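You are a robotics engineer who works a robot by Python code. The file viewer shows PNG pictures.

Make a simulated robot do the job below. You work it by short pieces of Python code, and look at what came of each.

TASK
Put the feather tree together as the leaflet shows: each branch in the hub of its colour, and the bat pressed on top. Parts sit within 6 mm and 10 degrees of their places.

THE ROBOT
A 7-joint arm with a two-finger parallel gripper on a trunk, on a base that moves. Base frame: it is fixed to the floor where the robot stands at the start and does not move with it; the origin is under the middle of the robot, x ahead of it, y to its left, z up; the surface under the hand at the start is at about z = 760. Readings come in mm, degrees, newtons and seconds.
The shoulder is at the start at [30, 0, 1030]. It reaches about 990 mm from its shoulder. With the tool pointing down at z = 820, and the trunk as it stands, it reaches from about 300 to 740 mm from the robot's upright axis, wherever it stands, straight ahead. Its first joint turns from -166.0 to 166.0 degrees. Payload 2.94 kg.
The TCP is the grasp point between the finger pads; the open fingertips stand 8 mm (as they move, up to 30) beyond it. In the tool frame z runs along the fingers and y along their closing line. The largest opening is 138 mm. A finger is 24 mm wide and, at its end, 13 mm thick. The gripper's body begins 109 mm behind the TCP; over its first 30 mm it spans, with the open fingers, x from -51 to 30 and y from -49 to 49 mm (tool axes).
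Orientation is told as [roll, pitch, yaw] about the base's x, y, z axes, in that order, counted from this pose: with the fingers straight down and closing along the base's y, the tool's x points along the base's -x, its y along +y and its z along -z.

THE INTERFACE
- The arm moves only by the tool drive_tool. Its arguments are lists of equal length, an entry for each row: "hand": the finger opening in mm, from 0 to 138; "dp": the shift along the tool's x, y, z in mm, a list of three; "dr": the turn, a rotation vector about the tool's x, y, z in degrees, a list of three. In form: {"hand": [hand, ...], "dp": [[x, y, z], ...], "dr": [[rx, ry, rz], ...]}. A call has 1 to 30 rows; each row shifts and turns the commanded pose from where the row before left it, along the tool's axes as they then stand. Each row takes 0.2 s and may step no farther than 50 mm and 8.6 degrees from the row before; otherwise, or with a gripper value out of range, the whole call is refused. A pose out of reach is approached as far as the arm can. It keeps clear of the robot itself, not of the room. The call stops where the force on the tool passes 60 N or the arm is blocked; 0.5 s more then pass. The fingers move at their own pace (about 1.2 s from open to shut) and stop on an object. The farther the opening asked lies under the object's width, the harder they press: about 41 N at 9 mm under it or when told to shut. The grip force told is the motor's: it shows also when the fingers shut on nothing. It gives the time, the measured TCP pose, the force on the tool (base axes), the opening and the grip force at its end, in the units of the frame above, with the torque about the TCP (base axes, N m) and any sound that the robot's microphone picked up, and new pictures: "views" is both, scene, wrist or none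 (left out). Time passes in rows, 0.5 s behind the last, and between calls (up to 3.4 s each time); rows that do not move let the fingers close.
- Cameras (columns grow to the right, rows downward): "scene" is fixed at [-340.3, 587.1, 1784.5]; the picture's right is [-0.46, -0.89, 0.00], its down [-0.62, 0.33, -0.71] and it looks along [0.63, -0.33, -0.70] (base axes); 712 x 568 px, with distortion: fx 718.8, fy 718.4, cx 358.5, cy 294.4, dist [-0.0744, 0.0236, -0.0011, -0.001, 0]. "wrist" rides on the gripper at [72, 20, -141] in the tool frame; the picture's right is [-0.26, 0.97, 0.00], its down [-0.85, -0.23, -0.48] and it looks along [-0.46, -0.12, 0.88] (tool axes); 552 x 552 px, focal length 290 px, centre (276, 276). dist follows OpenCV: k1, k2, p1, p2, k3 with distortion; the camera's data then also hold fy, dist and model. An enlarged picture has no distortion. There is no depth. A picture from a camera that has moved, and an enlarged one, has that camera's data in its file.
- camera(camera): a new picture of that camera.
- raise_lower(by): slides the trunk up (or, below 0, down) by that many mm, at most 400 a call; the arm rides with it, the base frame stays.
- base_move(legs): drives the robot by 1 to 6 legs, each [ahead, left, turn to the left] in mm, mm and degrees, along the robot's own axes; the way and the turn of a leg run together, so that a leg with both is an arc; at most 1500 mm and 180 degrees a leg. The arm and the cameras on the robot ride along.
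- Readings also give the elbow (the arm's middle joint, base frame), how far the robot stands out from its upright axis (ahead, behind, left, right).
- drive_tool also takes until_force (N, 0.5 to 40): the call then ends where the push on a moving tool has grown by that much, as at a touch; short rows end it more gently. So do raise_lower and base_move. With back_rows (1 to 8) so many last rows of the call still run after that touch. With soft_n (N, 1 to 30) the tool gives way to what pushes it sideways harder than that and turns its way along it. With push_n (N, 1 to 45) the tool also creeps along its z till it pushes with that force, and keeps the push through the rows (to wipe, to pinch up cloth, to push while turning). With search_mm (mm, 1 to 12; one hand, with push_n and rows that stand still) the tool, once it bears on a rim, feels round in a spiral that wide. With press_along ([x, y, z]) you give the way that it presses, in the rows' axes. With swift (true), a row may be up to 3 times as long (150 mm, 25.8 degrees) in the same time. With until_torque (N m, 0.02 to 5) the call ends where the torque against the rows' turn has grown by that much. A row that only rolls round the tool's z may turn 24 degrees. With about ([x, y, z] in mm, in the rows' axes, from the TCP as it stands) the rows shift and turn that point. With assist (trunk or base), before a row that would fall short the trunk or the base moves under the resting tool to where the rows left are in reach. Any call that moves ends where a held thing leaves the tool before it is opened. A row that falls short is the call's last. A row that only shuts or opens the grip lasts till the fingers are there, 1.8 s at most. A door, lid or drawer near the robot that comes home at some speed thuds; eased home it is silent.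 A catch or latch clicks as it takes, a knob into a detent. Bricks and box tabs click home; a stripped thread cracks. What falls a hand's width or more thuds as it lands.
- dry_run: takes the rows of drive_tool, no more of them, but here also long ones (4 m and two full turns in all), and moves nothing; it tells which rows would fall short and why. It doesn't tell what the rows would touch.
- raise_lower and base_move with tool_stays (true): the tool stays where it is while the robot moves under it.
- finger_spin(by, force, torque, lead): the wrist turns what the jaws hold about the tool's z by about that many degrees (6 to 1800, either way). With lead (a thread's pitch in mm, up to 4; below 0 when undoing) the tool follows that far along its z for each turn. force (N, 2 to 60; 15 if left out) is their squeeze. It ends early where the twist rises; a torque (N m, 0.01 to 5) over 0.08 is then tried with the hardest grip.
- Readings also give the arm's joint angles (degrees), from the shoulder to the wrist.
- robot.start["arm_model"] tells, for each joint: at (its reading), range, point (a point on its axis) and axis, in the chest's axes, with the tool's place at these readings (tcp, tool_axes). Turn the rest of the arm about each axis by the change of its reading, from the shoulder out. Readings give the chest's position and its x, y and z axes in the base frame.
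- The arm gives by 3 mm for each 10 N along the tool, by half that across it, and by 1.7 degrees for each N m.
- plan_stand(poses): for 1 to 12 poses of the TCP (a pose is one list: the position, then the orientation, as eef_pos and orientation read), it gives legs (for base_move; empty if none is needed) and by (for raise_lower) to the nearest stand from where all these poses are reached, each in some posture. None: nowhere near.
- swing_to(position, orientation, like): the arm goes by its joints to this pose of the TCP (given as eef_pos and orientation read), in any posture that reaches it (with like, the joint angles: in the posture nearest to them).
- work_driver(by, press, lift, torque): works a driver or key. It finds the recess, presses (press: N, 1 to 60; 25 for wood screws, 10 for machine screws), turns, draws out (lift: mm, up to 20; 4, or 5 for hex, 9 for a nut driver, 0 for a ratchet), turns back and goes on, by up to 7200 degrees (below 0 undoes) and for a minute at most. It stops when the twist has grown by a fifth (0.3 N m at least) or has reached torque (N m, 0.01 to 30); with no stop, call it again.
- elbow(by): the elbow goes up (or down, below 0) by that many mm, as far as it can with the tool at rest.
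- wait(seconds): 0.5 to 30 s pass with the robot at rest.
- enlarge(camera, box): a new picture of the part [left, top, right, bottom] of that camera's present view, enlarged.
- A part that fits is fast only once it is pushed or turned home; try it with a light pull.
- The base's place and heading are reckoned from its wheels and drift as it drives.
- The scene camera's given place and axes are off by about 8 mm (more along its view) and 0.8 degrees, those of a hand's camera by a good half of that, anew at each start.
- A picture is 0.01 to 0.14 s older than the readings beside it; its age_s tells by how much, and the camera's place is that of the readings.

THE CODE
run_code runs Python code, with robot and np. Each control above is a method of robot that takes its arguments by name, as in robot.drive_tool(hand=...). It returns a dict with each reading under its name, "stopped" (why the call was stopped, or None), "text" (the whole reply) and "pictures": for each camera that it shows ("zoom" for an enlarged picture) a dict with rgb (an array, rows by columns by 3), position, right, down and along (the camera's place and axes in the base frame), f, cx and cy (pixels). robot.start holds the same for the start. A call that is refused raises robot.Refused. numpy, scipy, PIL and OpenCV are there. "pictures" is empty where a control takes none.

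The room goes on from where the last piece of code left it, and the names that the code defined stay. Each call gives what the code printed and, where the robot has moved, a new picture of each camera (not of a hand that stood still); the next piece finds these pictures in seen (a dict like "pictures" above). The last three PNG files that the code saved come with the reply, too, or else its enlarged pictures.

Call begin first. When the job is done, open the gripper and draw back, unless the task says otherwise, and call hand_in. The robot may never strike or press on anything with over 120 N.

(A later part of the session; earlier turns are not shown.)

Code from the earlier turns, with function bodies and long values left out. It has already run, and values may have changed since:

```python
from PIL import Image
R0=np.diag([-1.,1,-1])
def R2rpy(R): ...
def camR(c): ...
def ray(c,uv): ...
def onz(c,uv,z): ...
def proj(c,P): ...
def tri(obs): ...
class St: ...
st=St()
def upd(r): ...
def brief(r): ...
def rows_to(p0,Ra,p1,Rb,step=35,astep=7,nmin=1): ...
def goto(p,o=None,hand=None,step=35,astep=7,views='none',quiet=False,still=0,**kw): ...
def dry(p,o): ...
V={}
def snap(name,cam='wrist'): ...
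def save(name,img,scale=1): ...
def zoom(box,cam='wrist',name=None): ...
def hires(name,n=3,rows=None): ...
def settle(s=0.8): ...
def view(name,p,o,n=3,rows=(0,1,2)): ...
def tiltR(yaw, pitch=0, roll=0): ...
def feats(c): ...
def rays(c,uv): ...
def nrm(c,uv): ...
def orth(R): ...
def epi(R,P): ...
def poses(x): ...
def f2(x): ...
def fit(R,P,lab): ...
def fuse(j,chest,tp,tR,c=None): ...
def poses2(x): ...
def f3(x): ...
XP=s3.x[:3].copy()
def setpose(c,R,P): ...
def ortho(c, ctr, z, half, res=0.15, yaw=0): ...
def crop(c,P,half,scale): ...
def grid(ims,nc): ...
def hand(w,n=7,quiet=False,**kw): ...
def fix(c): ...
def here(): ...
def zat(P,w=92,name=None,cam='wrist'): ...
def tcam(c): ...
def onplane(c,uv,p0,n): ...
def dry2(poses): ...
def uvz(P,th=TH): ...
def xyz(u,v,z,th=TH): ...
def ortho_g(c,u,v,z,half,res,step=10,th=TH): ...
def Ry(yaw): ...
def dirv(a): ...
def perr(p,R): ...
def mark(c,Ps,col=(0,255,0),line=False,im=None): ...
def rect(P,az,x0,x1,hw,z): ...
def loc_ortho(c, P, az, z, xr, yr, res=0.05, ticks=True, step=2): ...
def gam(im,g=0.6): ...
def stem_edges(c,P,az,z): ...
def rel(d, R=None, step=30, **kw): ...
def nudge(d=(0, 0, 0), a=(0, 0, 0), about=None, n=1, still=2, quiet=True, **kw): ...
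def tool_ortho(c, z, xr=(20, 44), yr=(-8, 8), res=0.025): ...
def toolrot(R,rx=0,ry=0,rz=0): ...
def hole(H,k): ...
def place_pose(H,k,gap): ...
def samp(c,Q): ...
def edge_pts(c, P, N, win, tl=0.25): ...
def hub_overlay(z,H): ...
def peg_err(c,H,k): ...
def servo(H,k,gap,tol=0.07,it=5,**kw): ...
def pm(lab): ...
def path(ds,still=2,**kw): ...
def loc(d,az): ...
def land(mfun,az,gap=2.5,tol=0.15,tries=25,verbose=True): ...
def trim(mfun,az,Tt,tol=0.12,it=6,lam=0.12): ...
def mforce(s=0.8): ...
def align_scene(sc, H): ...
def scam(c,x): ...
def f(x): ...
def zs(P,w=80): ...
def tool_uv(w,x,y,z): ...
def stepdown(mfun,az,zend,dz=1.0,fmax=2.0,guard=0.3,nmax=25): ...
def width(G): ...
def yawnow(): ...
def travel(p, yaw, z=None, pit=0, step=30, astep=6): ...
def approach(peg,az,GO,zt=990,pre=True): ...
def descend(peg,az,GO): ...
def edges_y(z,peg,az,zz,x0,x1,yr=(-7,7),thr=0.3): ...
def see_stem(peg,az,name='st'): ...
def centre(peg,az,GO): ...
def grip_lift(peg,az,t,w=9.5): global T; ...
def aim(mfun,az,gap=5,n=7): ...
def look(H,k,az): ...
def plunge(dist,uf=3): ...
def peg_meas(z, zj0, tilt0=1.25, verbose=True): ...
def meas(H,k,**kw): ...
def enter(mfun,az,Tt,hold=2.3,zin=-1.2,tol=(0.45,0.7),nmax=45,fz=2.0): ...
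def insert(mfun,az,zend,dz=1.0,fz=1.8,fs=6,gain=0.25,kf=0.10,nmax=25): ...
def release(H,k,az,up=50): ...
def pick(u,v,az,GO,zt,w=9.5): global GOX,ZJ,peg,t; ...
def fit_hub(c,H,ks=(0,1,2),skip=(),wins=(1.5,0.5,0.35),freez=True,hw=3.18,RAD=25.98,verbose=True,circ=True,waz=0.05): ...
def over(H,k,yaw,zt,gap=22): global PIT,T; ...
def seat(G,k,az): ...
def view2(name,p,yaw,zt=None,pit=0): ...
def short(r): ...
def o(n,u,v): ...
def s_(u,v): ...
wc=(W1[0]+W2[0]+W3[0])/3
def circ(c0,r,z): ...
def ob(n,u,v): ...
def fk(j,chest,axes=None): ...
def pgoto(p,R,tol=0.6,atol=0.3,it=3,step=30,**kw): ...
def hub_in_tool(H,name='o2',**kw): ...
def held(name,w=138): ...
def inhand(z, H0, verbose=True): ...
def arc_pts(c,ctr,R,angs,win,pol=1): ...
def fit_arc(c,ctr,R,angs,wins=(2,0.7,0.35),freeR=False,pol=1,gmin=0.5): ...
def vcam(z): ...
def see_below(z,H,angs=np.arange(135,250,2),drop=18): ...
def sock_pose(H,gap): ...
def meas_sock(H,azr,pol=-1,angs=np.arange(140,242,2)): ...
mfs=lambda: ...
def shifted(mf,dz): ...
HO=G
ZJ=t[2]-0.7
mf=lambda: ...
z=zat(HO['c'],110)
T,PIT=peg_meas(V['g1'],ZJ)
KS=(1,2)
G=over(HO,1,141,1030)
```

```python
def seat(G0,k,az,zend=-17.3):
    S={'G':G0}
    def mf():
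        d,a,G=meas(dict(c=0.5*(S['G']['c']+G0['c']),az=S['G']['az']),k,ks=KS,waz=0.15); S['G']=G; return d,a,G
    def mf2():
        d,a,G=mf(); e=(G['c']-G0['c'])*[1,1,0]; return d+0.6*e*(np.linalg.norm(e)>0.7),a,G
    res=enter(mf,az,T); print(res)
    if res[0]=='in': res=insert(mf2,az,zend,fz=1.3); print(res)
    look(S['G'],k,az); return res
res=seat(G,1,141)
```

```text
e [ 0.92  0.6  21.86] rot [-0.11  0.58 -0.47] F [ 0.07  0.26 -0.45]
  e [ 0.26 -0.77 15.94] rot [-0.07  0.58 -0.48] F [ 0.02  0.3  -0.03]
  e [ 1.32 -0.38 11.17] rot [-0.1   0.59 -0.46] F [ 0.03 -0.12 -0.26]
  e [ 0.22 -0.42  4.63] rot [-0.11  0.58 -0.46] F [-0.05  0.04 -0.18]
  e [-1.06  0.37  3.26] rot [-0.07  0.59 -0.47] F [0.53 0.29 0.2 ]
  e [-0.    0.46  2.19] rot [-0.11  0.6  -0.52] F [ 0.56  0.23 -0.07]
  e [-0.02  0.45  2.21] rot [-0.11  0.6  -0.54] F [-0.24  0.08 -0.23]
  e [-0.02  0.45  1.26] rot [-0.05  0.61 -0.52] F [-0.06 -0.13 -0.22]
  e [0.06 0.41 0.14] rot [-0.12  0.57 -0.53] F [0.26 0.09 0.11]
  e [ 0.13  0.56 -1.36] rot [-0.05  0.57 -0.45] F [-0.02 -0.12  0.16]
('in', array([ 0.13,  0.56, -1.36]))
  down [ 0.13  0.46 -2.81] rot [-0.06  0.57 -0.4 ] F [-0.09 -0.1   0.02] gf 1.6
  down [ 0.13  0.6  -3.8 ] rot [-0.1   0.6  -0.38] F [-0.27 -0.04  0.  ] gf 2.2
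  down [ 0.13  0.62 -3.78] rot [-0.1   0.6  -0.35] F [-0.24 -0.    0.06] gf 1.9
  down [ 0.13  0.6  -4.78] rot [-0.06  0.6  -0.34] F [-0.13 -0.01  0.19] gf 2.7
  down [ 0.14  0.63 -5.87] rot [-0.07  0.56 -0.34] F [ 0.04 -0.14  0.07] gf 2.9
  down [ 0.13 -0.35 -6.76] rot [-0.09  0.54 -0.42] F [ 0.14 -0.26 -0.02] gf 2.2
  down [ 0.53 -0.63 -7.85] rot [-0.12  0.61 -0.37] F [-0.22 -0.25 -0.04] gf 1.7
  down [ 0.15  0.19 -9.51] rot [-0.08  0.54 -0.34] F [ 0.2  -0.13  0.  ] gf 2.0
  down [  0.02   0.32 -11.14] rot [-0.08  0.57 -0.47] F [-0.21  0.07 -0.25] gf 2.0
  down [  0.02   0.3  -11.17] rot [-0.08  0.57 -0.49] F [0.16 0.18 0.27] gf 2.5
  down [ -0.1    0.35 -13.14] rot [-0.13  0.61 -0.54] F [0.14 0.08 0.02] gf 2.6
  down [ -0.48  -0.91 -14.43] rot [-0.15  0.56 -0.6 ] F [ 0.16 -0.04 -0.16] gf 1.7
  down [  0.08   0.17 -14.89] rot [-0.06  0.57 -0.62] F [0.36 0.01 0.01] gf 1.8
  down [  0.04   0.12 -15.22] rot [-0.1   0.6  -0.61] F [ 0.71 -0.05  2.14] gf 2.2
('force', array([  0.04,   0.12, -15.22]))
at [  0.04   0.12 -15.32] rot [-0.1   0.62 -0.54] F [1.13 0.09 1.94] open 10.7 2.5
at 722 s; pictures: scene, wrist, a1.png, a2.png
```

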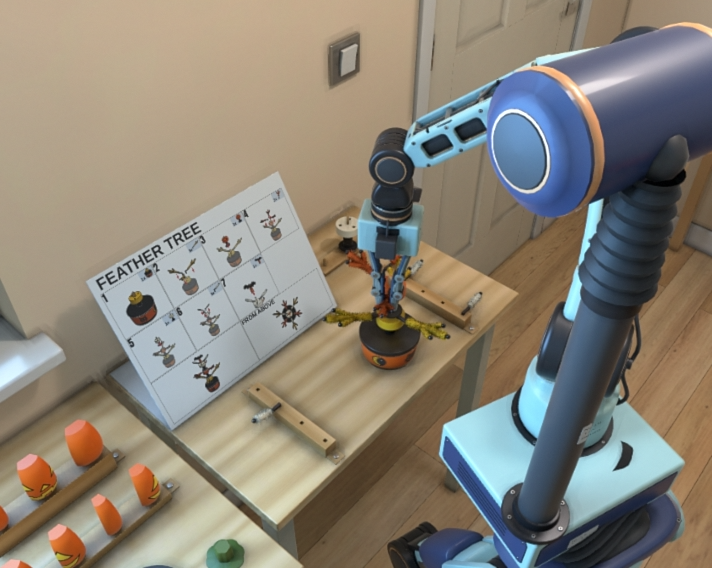

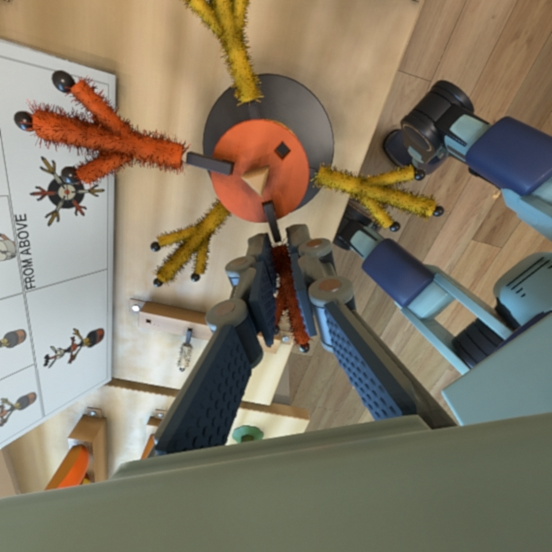

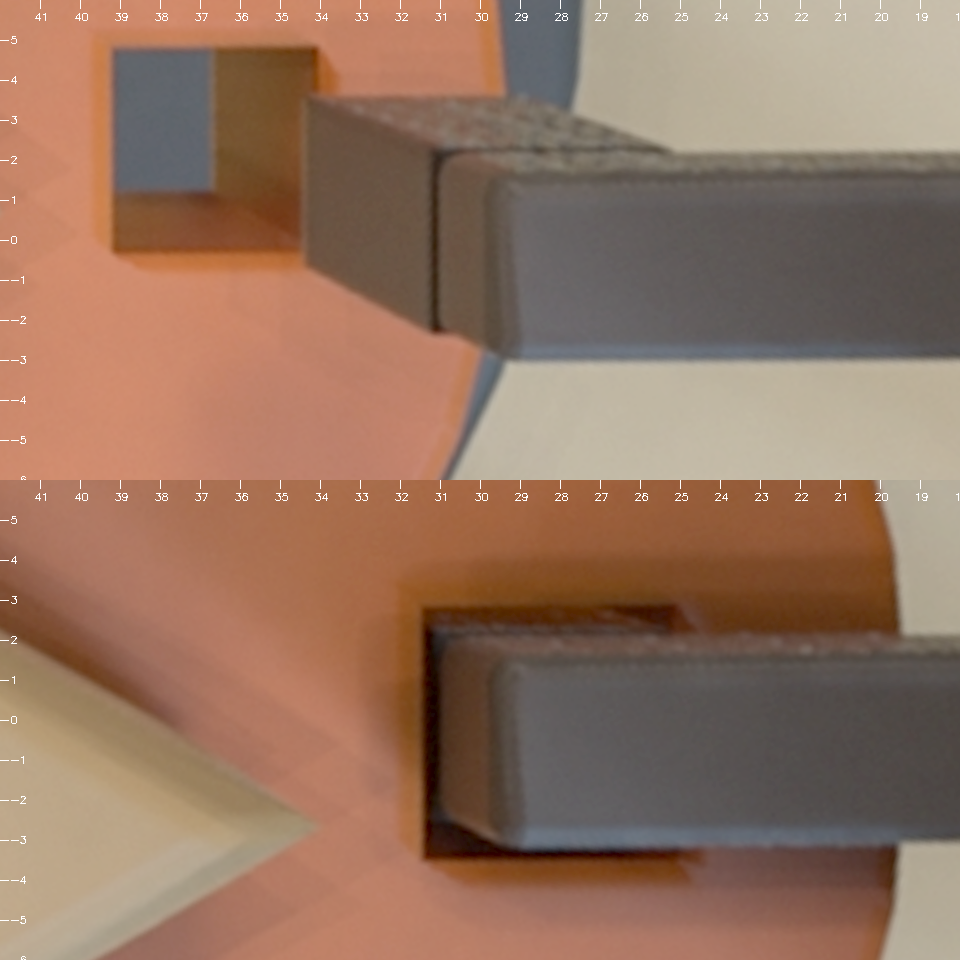

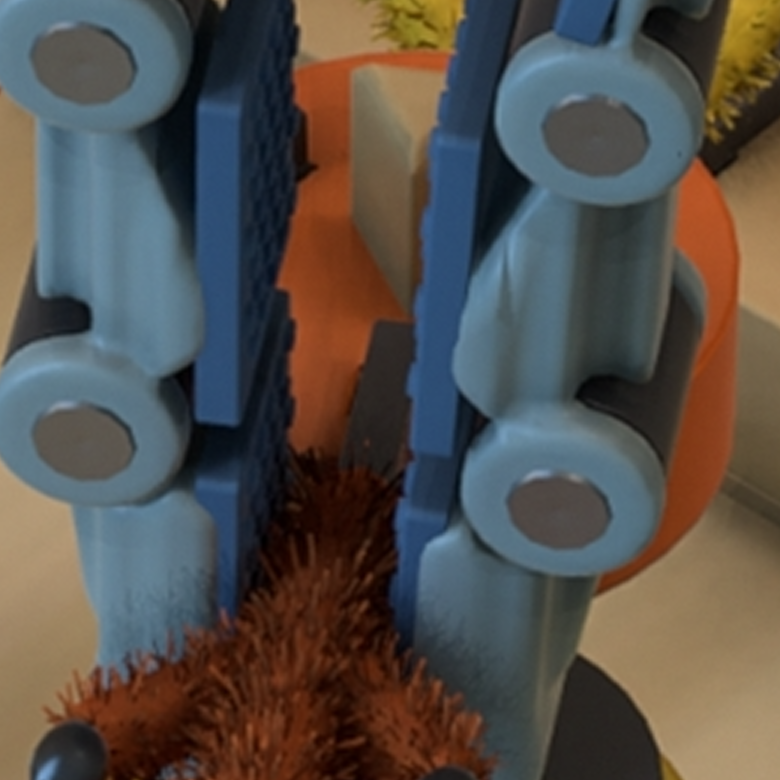

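```python
release(HO,1,141)
pick(597,-225.5,-69.1,28.5,1030)
T,PIT=peg_meas(V['g1'],ZJ)
here(); sc=zs(st.p+st.R@[50,10,-150],90)
im=sc['rgb'].copy()
im=mark(sc,[st.p+st.R@XP],(255,0,0),False,im)
for x in (70,80,90,100):
    im=mark(sc,[st.p+st.R@np.array([x,y,z_]) for y,z_ in [(0,-130),(40,-130),(40,-170),(0,-170)]],(0,255,0) if x!=100 else (255,255,0),True,im)
save('a3',im,1.4)
```

```text
pgoto it 0 err [-1.86 -0.26 -0.72] [-0.22 -0.13 -0.01] F [0.4, -0.9, 0.4] j [19.4, 46.7, 22.3, 85.7, -20.3, 51.8, 78.3]
hole back -1.81 sides 4.21 -2.15 hole in tool [27.25 -0.74 65.04]
pgoto it 0 err [ 1.98 -0.31 -0.7 ] [-0.21 -0.1  -0.03] F [-0.6, 0.0, -0.2] j [19.8, 48.4, 22.8, 86.3, -22.0, 49.9, 79.5]
hole back -1.83 sides 2.67 -3.69 hole in tool [27.5  -0.75 19.39]
hole back -2.97 sides 2.85 -3.53 hole in tool [27.96  0.74 20.3 ]
hole back -3.53 sides 2.99 -3.37 hole in tool [28.77  0.14 19.9 ]
open 9.8 gf 3.3 F [-0.21, -0.16, -0.25]
t 751.8 pos [649.4, -24.5, 824.8] ori [-0.2, -0.5, -69.0] F [0.4, 0.6, -0.3] T [-0.01, 0.04, -0.02] open 9.8 gf 3.0 stopped None
   > joints allow a turn about the tool's z of: [140.0, -280.0]
T [28.94  0.14 34.2 ] open 9.8 gf 2.7
peg: joint 31.16 tip 34.82 ylo -2.98 -> tilt 1.67 [28.97 -0.04 33.99]
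at 753 s; pictures: scene, wrist, a1.png, a2.png, a3.png
```

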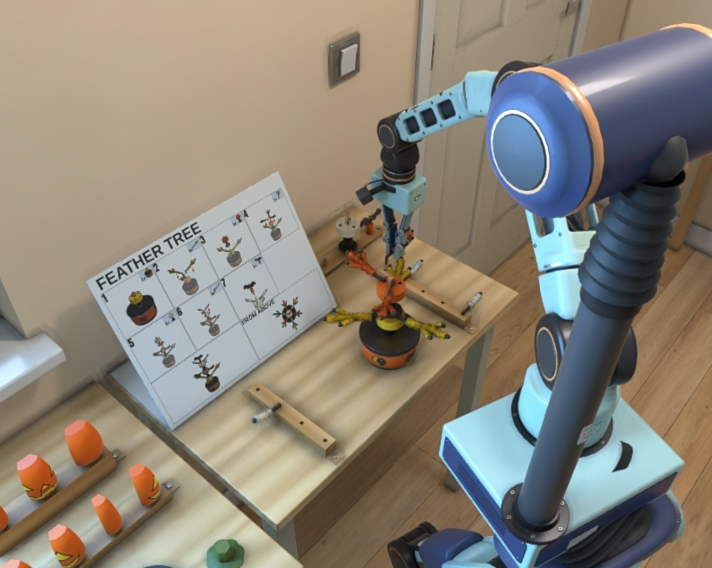

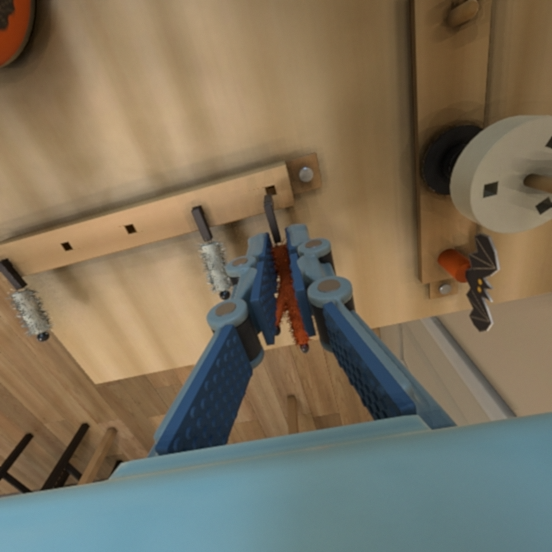

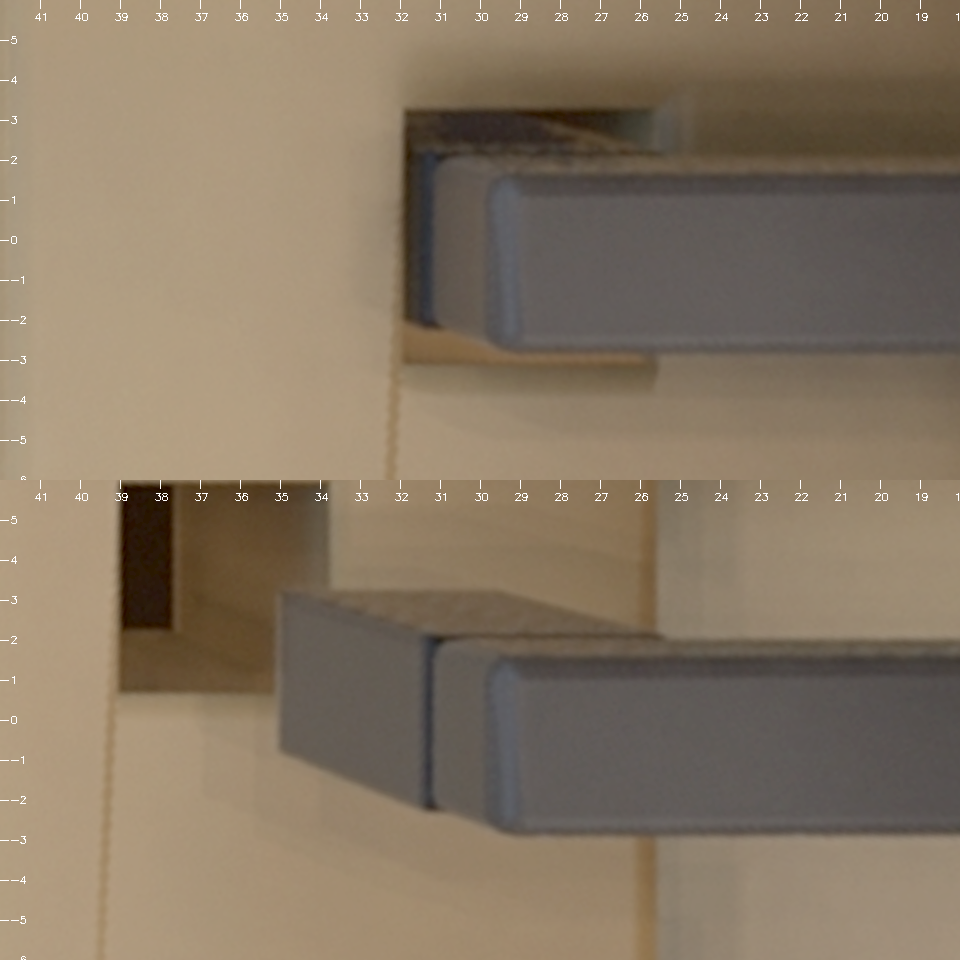

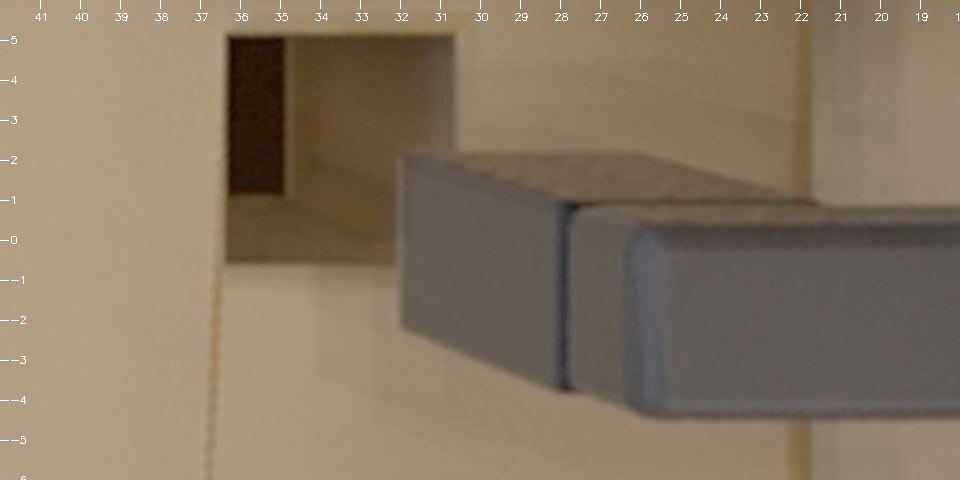

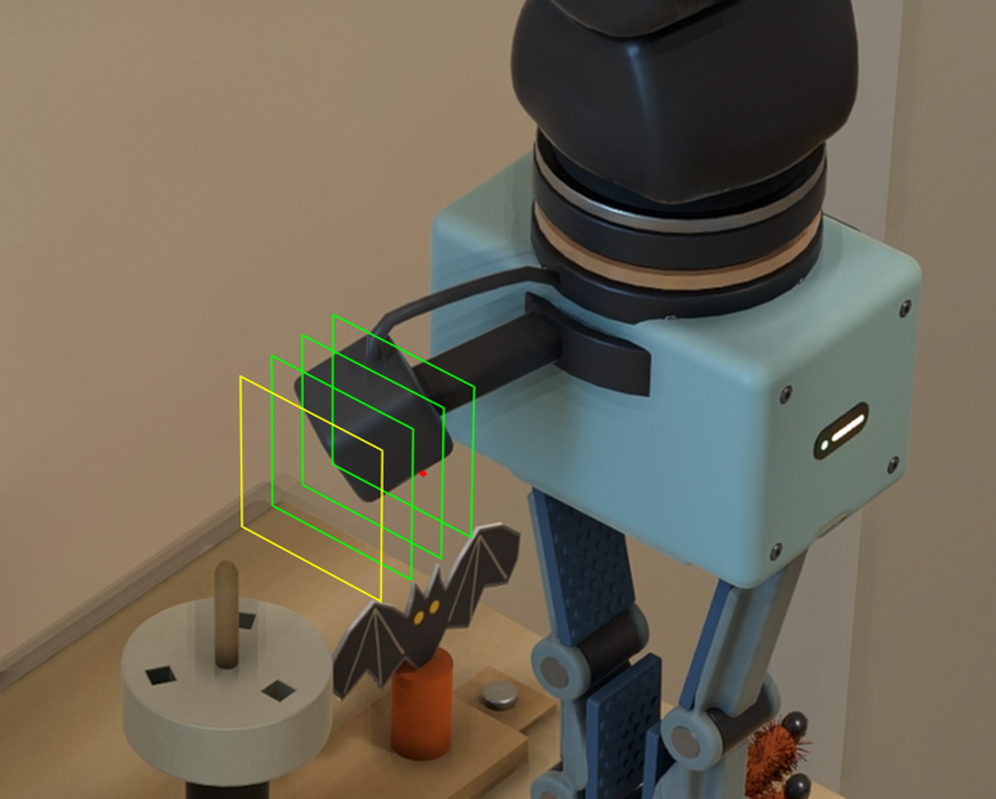

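```python
KS=(2,)
G=over(HO,2,-99,1030)
save('a3',np.array(Image.open('a1.png')))
assert G['med']<0.05 and abs(G['az']-21)<2.5 and abs(PIT)<4
res=seat(G,2,-99)
```

```text
pgoto it 0 err [-0.71 -1.26 -0.16] [-0.13 -0.14  0.02] F [-0.2, 0.3, 0.2] j [19.0, 4.4, 26.7, 120.7, -4.1, 56.1, 109.0]
pgoto it 0 err [0.59 0.06 0.47] [0.02 0.33 0.37] F [0.1, -0.3, -0.6] j [18.7, 5.1, 26.5, 122.3, -4.9, 53.4, 110.1]
peg: joint 31.12 tip 34.98 ylo -2.98 -> tilt 2.44 [29.23  0.01 33.6 ]
hub [454.46 100.29 935.47] 21.13 med 0.025
  to hole (along,left,z) [ -0.75   0.11 -21.91] rot [-0.75  0.45  0.6 ]
open 9.8 gf 2.9
  e [ 0.74 -0.12 21.9 ] rot [ 0.33  0.81 -0.62] F [ 0.24 -0.1   0.26]
  e [-0.88  0.18 16.27] rot [ 0.07 -0.04  0.22] F [-0.33  0.04  0.  ]
  e [-0.8   0.17 11.09] rot [ 0.09 -0.01  0.15] F [0.1  0.05 0.02]
  e [ 0.15 -0.09  5.24] rot [ 0.1  -0.03  0.2 ] F [ 0.01 -0.07  0.21]
  e [ 0.13 -0.15  2.55] rot [ 0.08 -0.02  0.15] F [ 0.01 -0.28 -0.04]
  e [ 0.13 -0.17  1.51] rot [ 0.07 -0.    0.09] F [-0.06 -0.37 -0.12]
  e [ 0.09 -0.45  0.23] rot [ 0.09 -0.02  0.14] F [-0.04  0.02 -0.14]
  e [ 0.11 -0.53 -0.55] rot [ 0.11 -0.03  0.19] F [ 0.33  0.04 -0.45]
  e [ 0.03 -0.45 -1.79] rot [ 0.11 -0.04  0.15] F [-0.07 -0.15 -0.65]
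('in', array([ 0.03, -0.45, -1.79]))
  down [ 0.54 -0.27 -2.58] rot [ 0.11 -0.01  0.16] F [-0.05  0.04  0.12] gf 3.1
  down [ 0.52  0.17 -2.51] rot [ 0.06 -0.01  0.28] F [-0.21  0.05 -0.12] gf 3.2
  down [ 0.45  0.28 -3.99] rot [ 0.07 -0.04  0.28] F [-0.09 -0.02  0.08] gf 3.6
  down [ 0.05  0.45 -5.  ] rot [ 0.1  -0.02  0.37] F [-0.05 -0.13  0.39] gf 2.9
  down [ 0.02 -0.41 -6.37] rot [0.08 0.01 0.27] F [ 0.05  0.07 -0.23] gf 2.9
  down [ 0.01 -0.37 -7.94] rot [ 0.05 -0.04  0.2 ] F [ 0.15  0.16 -0.02] gf 3.0
  down [ 0.08 -0.28 -9.46] rot [ 0.06 -0.01  0.25] F [ 0.03 -0.11 -0.01] gf 2.8
  down [ 0.18  0.81 -9.91] rot [ 0.11 -0.05  0.36] F [-0.34  0.06 -0.12] gf 3.1
  down [  0.2   -0.32 -11.21] rot [ 0.1  -0.03  0.34] F [-0.19 -0.21 -0.06] gf 3.2
  down [  0.95  -0.12 -12.25] rot [ 0.07 -0.07  0.26] F [-0.16  0.04 -0.15] gf 3.3
  down [  0.17  -0.28 -13.26] rot [ 0.07 -0.07  0.33] F [ 0.1  -0.42 -0.43] gf 3.6
  down [  0.2   -0.12 -13.52] rot [ 0.08 -0.04  0.31] F [-0.02  0.12 -0.35] gf 3.4
  down [  0.19  -0.1  -14.47] rot [ 0.09 -0.05  0.26] F [0.24 0.21 0.03] gf 2.5
  down [ -0.01   0.05 -14.81] rot [ 0.07 -0.05  0.15] F [ 1.08 -0.03  2.02] gf 3.1
('force', array([ -0.01,   0.05, -14.81]))
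at [ -0.02   0.03 -14.82] rot [ 0.07 -0.05  0.08] F [1.15 0.   1.73] open 9.8 2.1
at 793 s; pictures: scene, wrist, a3.png, a1.png, a2.png
```

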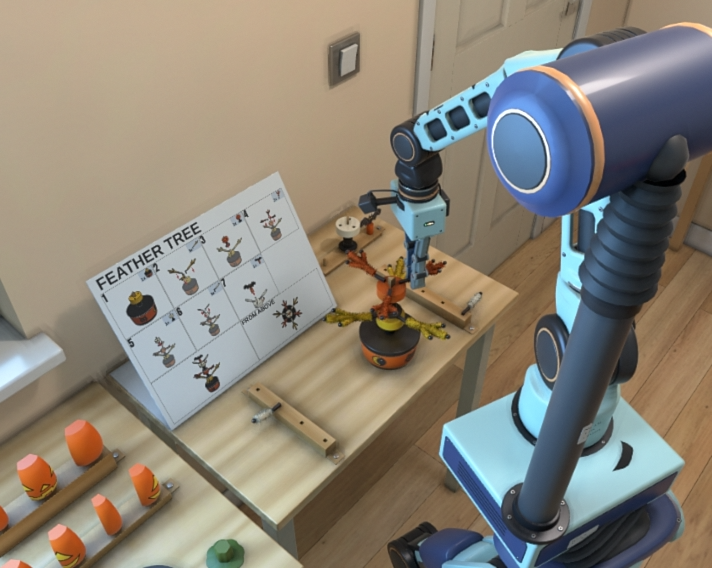

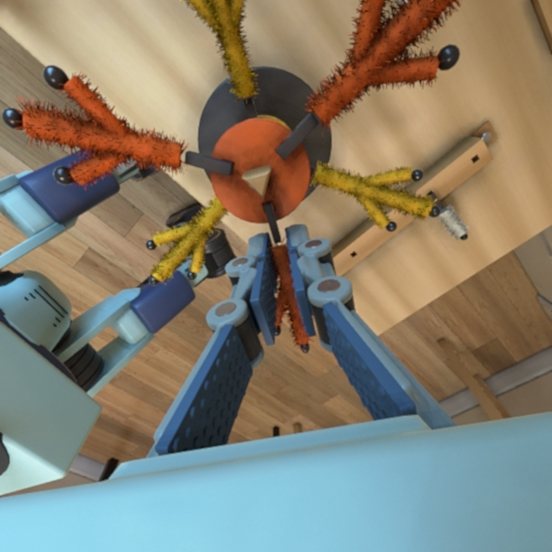

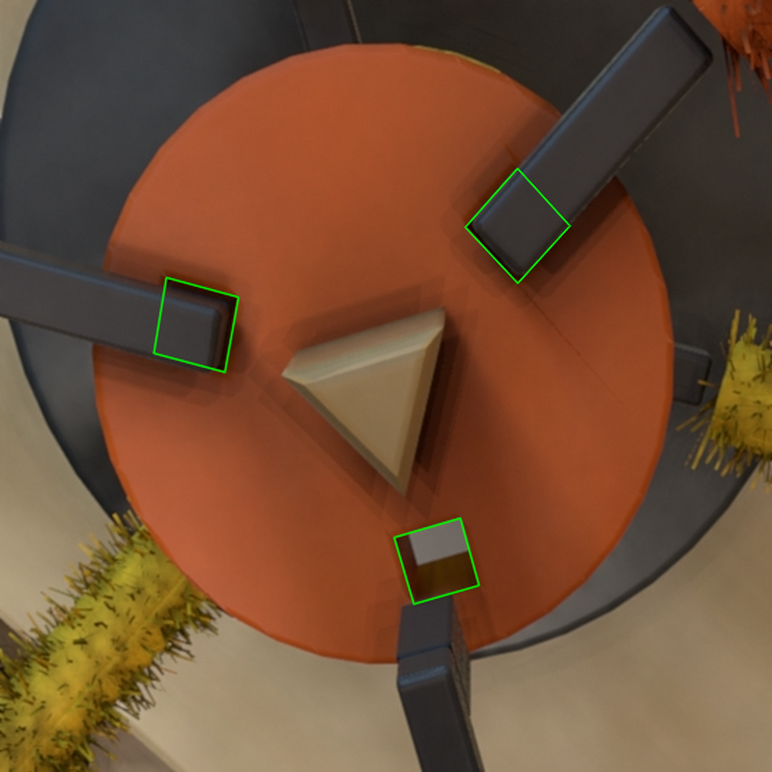

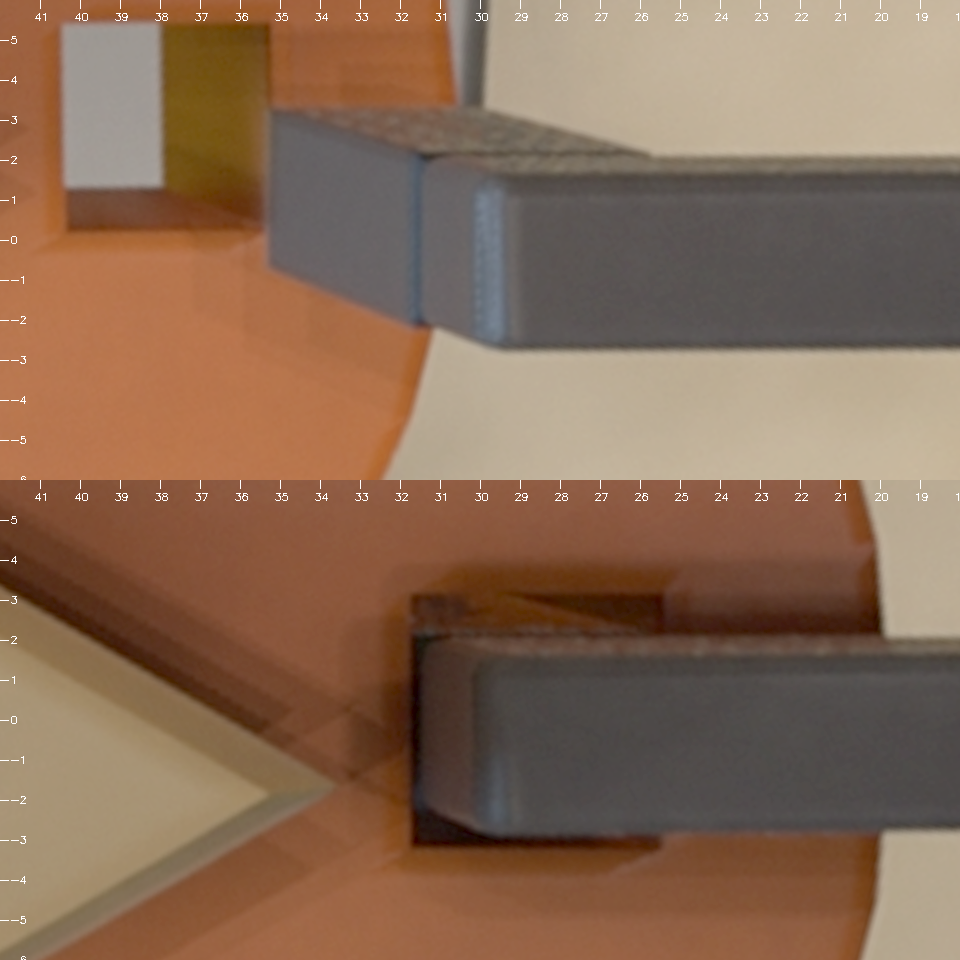

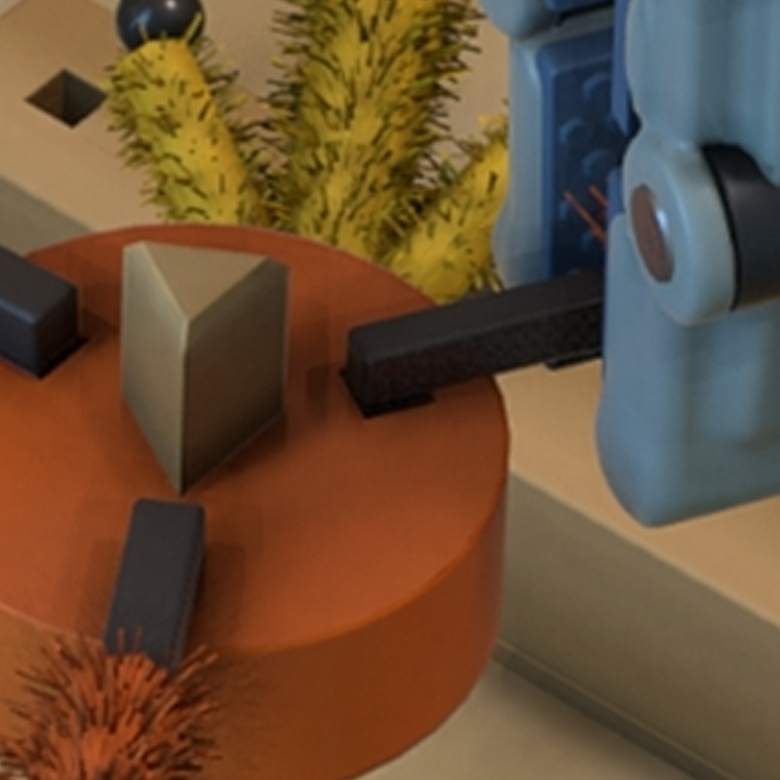

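```python
release(HO,2,-99)
z=zat(HO['c'],110); G=fit_hub(z,HO,ks=(),wins=(2.5,1,.5,.35))
hand(60,4,quiet=True)
travel([*(wc-dirv(21)*50)[:2],1000],21,z=1040)
pgoto([*wc[:2],905],Ry(20.9),it=2,step=15)
WR=dict(c=wc+[0,0,0.8],az=20.9+180)
G,t=hub_in_tool(WR,'w1')
save('a1',hub_overlay(V['w1'],G),1.4); save('a3',zs(wc+[0,0,20],100)['rgb'],1.3)
```

```text
hub [454.49  98.55 934.56] 20.89 med 0.018
pgoto it 0 err [-0.37 -0.91  0.47] [0.15 0.08 0.01] F [0.2, -0.2, 0.4] j [19.4, 49.4, 39.2, 59.4, -29.3, 79.9, -6.8]
pgoto it 1 err [-0.7   0.5   0.67] [ 0.07 -0.05 -0.16] F [0.0, -0.7, 0.0] j [12.4, 63.0, 35.1, 47.3, -31.8, 76.9, -7.7]
hub [756.94  30.72 837.3 ] 200.93 med 0.025
  in tool [ 0.53  0.44 67.04] dyaw 179.87 rpy [-0.05  0.07 21.06]
at 812 s; pictures: scene, wrist, a2.png, a1.png, a3.png
```

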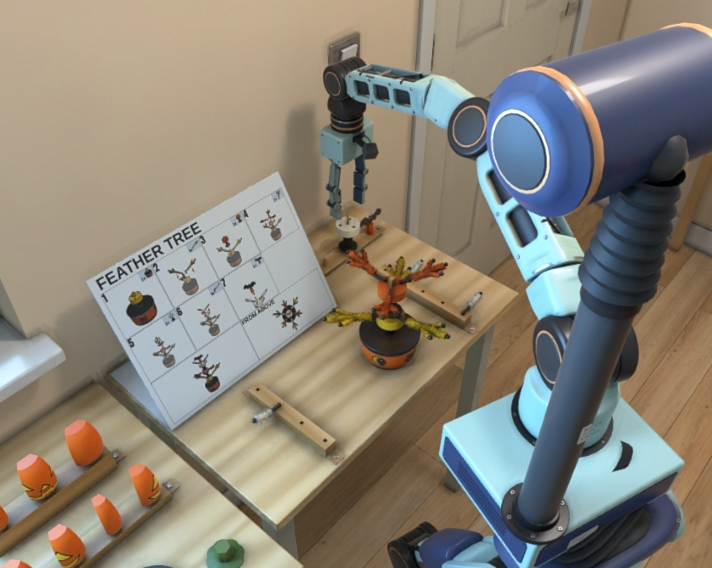

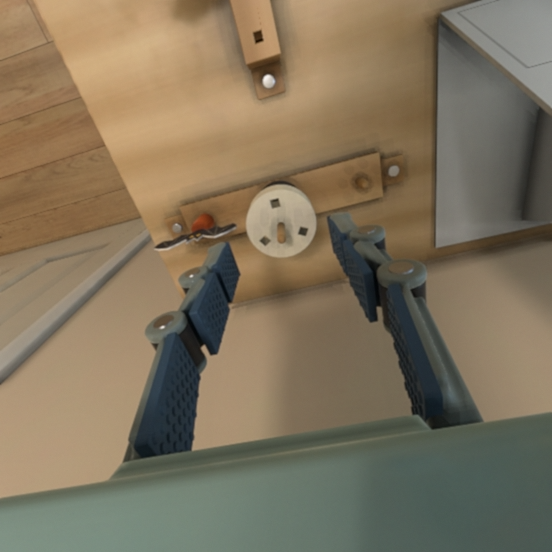

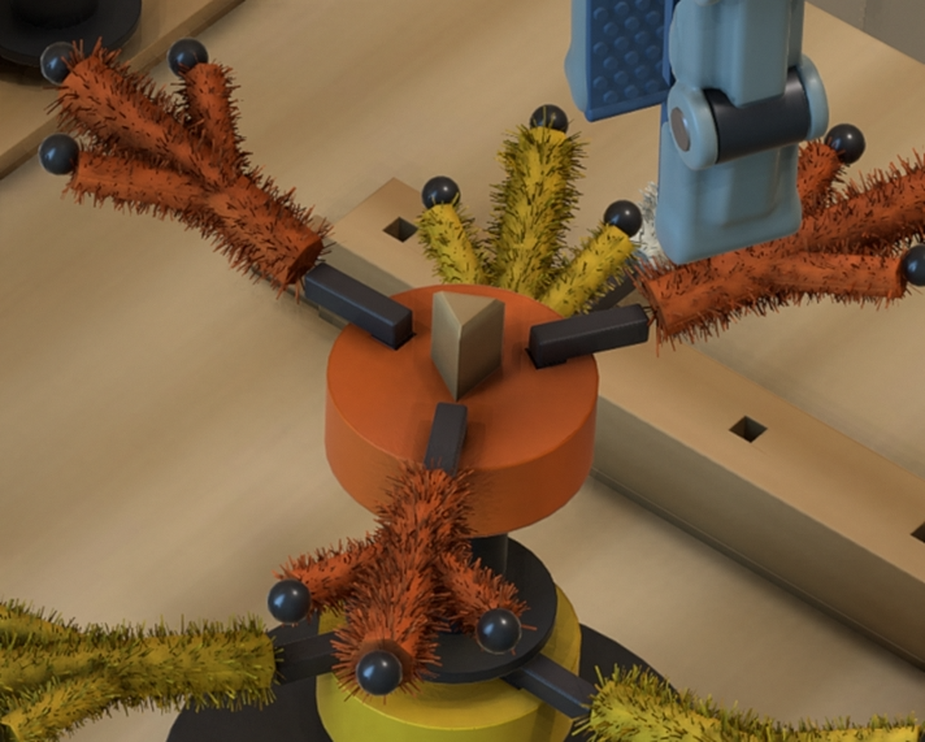

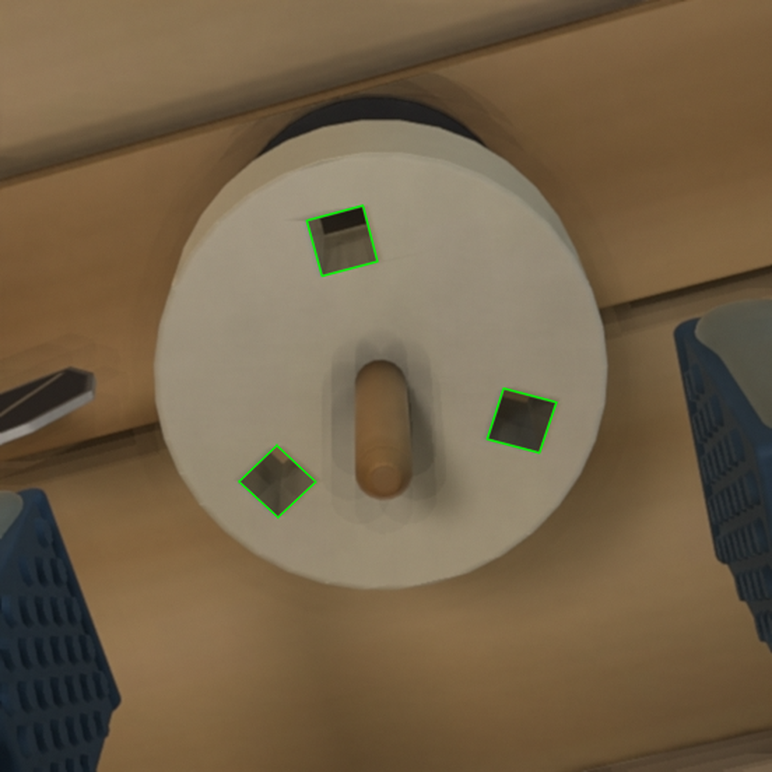

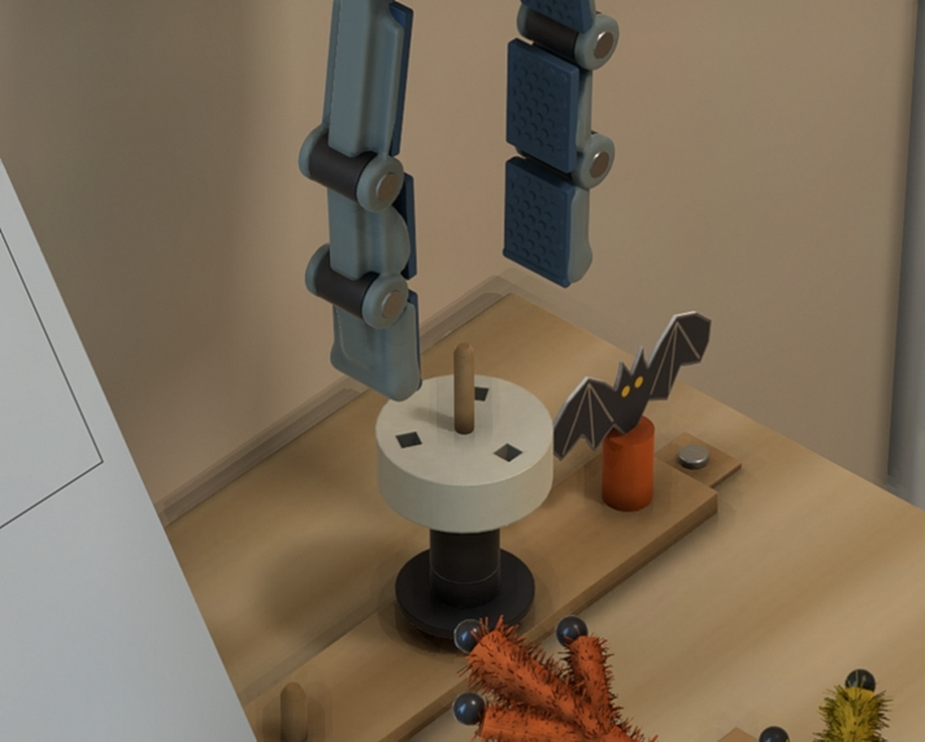

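```python
hand(57,3,quiet=True)
pgoto([*G['c'][:2],875],Ry(20.9),it=2,step=10)
G,t=hub_in_tool(G)
r=goto([*G['c'][:2],G['c'][2]+13],Ry(20.9),step=6,until_force=4); settle()
assert not r['stopped']
for i in range(4):
    G,t=hub_in_tool(G)
    if abs(t[1])<0.4 and abs(t[0])<0.8 or i==3: break
    nudge(st.R@np.array([t[0],t[1],0])*0.8,still=1); settle(0.6)
save('a2',zs(wc+[0,0,0],80)['rgb'],1.3)
held('wref'); tref=t.copy(); Rref=V['wref']['tR'].copy()
hand(50,4,quiet=True); hand(44,4,quiet=True); r=settle(); print(r['opening'],r['gripper_force'],r['mean force'])
r=nudge((0,0,24),n=12,still=0,until_force=8,quiet=False)
if not r['stopped']: nudge((0,0,26),n=3,still=0)
r=settle(); print(r['mean force']); held('w4')
save('a1',np.hstack([gam(V['wref']['rgb']),gam(V['w4']['rgb'])]),1.3)
H0=dict(c=R0@tref,az=180)
for n in ('wref','w4'):
    c=vcam(V[n]); Gh=fit_hub(c,H0,wins=(1.5,1,.5,.35),waz=0.01,verbose=False); fl,_,med=fit_arc(c,Gh['c']-[0,0,62],21,np.arange(122,214,2),wins=(1.2,.7,.35))
    print(n,'top',R0.T@Gh['c'],Gh['az'],'flange',R0.T@fl,med)
print('ref axis',Rref.T@np.array([0,0,-62.]))
save('a3',np.hstack([gam(loc_ortho(vcam(V[n]),[0,0,0],0,Gh['c'][2]-62,(-28,0),(-25,25),res=0.06)[0]) for n in ('wref','w4')]))
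```

```text
pgoto it 1 err [-0.45  0.05 -0.14] [ 0.15 -0.06 -0.15] F [-0.2, -0.1, 0.6] j [13.2, 65.1, 36.3, 49.0, -34.1, 74.1, -6.5]
hub [756.88  30.42 838.66] 200.92 med 0.025
  in tool [ 0.5   0.03 36.48] dyaw 179.87 rpy [-0.12  0.12 21.05]
t 816.9 pos [756.6, 31.2, 850.2] ori [0.3, -0.2, 21.0] F [-0.6, -0.1, 0.5] T [0.0, 0.0, 0.03] open 57.3 gf 0.2 stopped None
   > joints allow a turn about the tool's z of: [200.0, -170.0]
hub [757.01  30.86 838.33] 200.89 med 0.025
  in tool [-0.15 -0.48 12.12] dyaw 179.83 rpy [ 0.25 -0.26 21.06]
hub [756.67  30.64 837.94] 200.92 med 0.023
  in tool [ 0.48  0.25 12.14] dyaw 179.83 rpy [ 0.26 -0.23 21.1 ]
52.1 24.7 [-0.11, 0.32, -0.14]
t 824.9 pos [757.1, 31.8, 873.3] ori [0.3, -0.3, 21.0] F [-0.6, 0.1, -0.3] T [0.02, 0.01, -0.03] open 52.1 gf 24.1 stopped None
   > joints allow a turn about the tool's z of: [190.0, -170.0]
[-0.22, 0.07, -0.46]
wref top [ 0.46  0.23 12.24] 179.88861146974838 flange [ 0.21 -0.08 74.24] 0.02458401289736223
w4 top [ 0.48  0.04 12.27] 179.90708603996646 flange [ 0.76 -0.27 74.27] 0.023103753534843913
ref axis [ 0.25 -0.28 62.  ]
at 827 s; pictures: scene, wrist, a2.png, a1.png, a3.png
```

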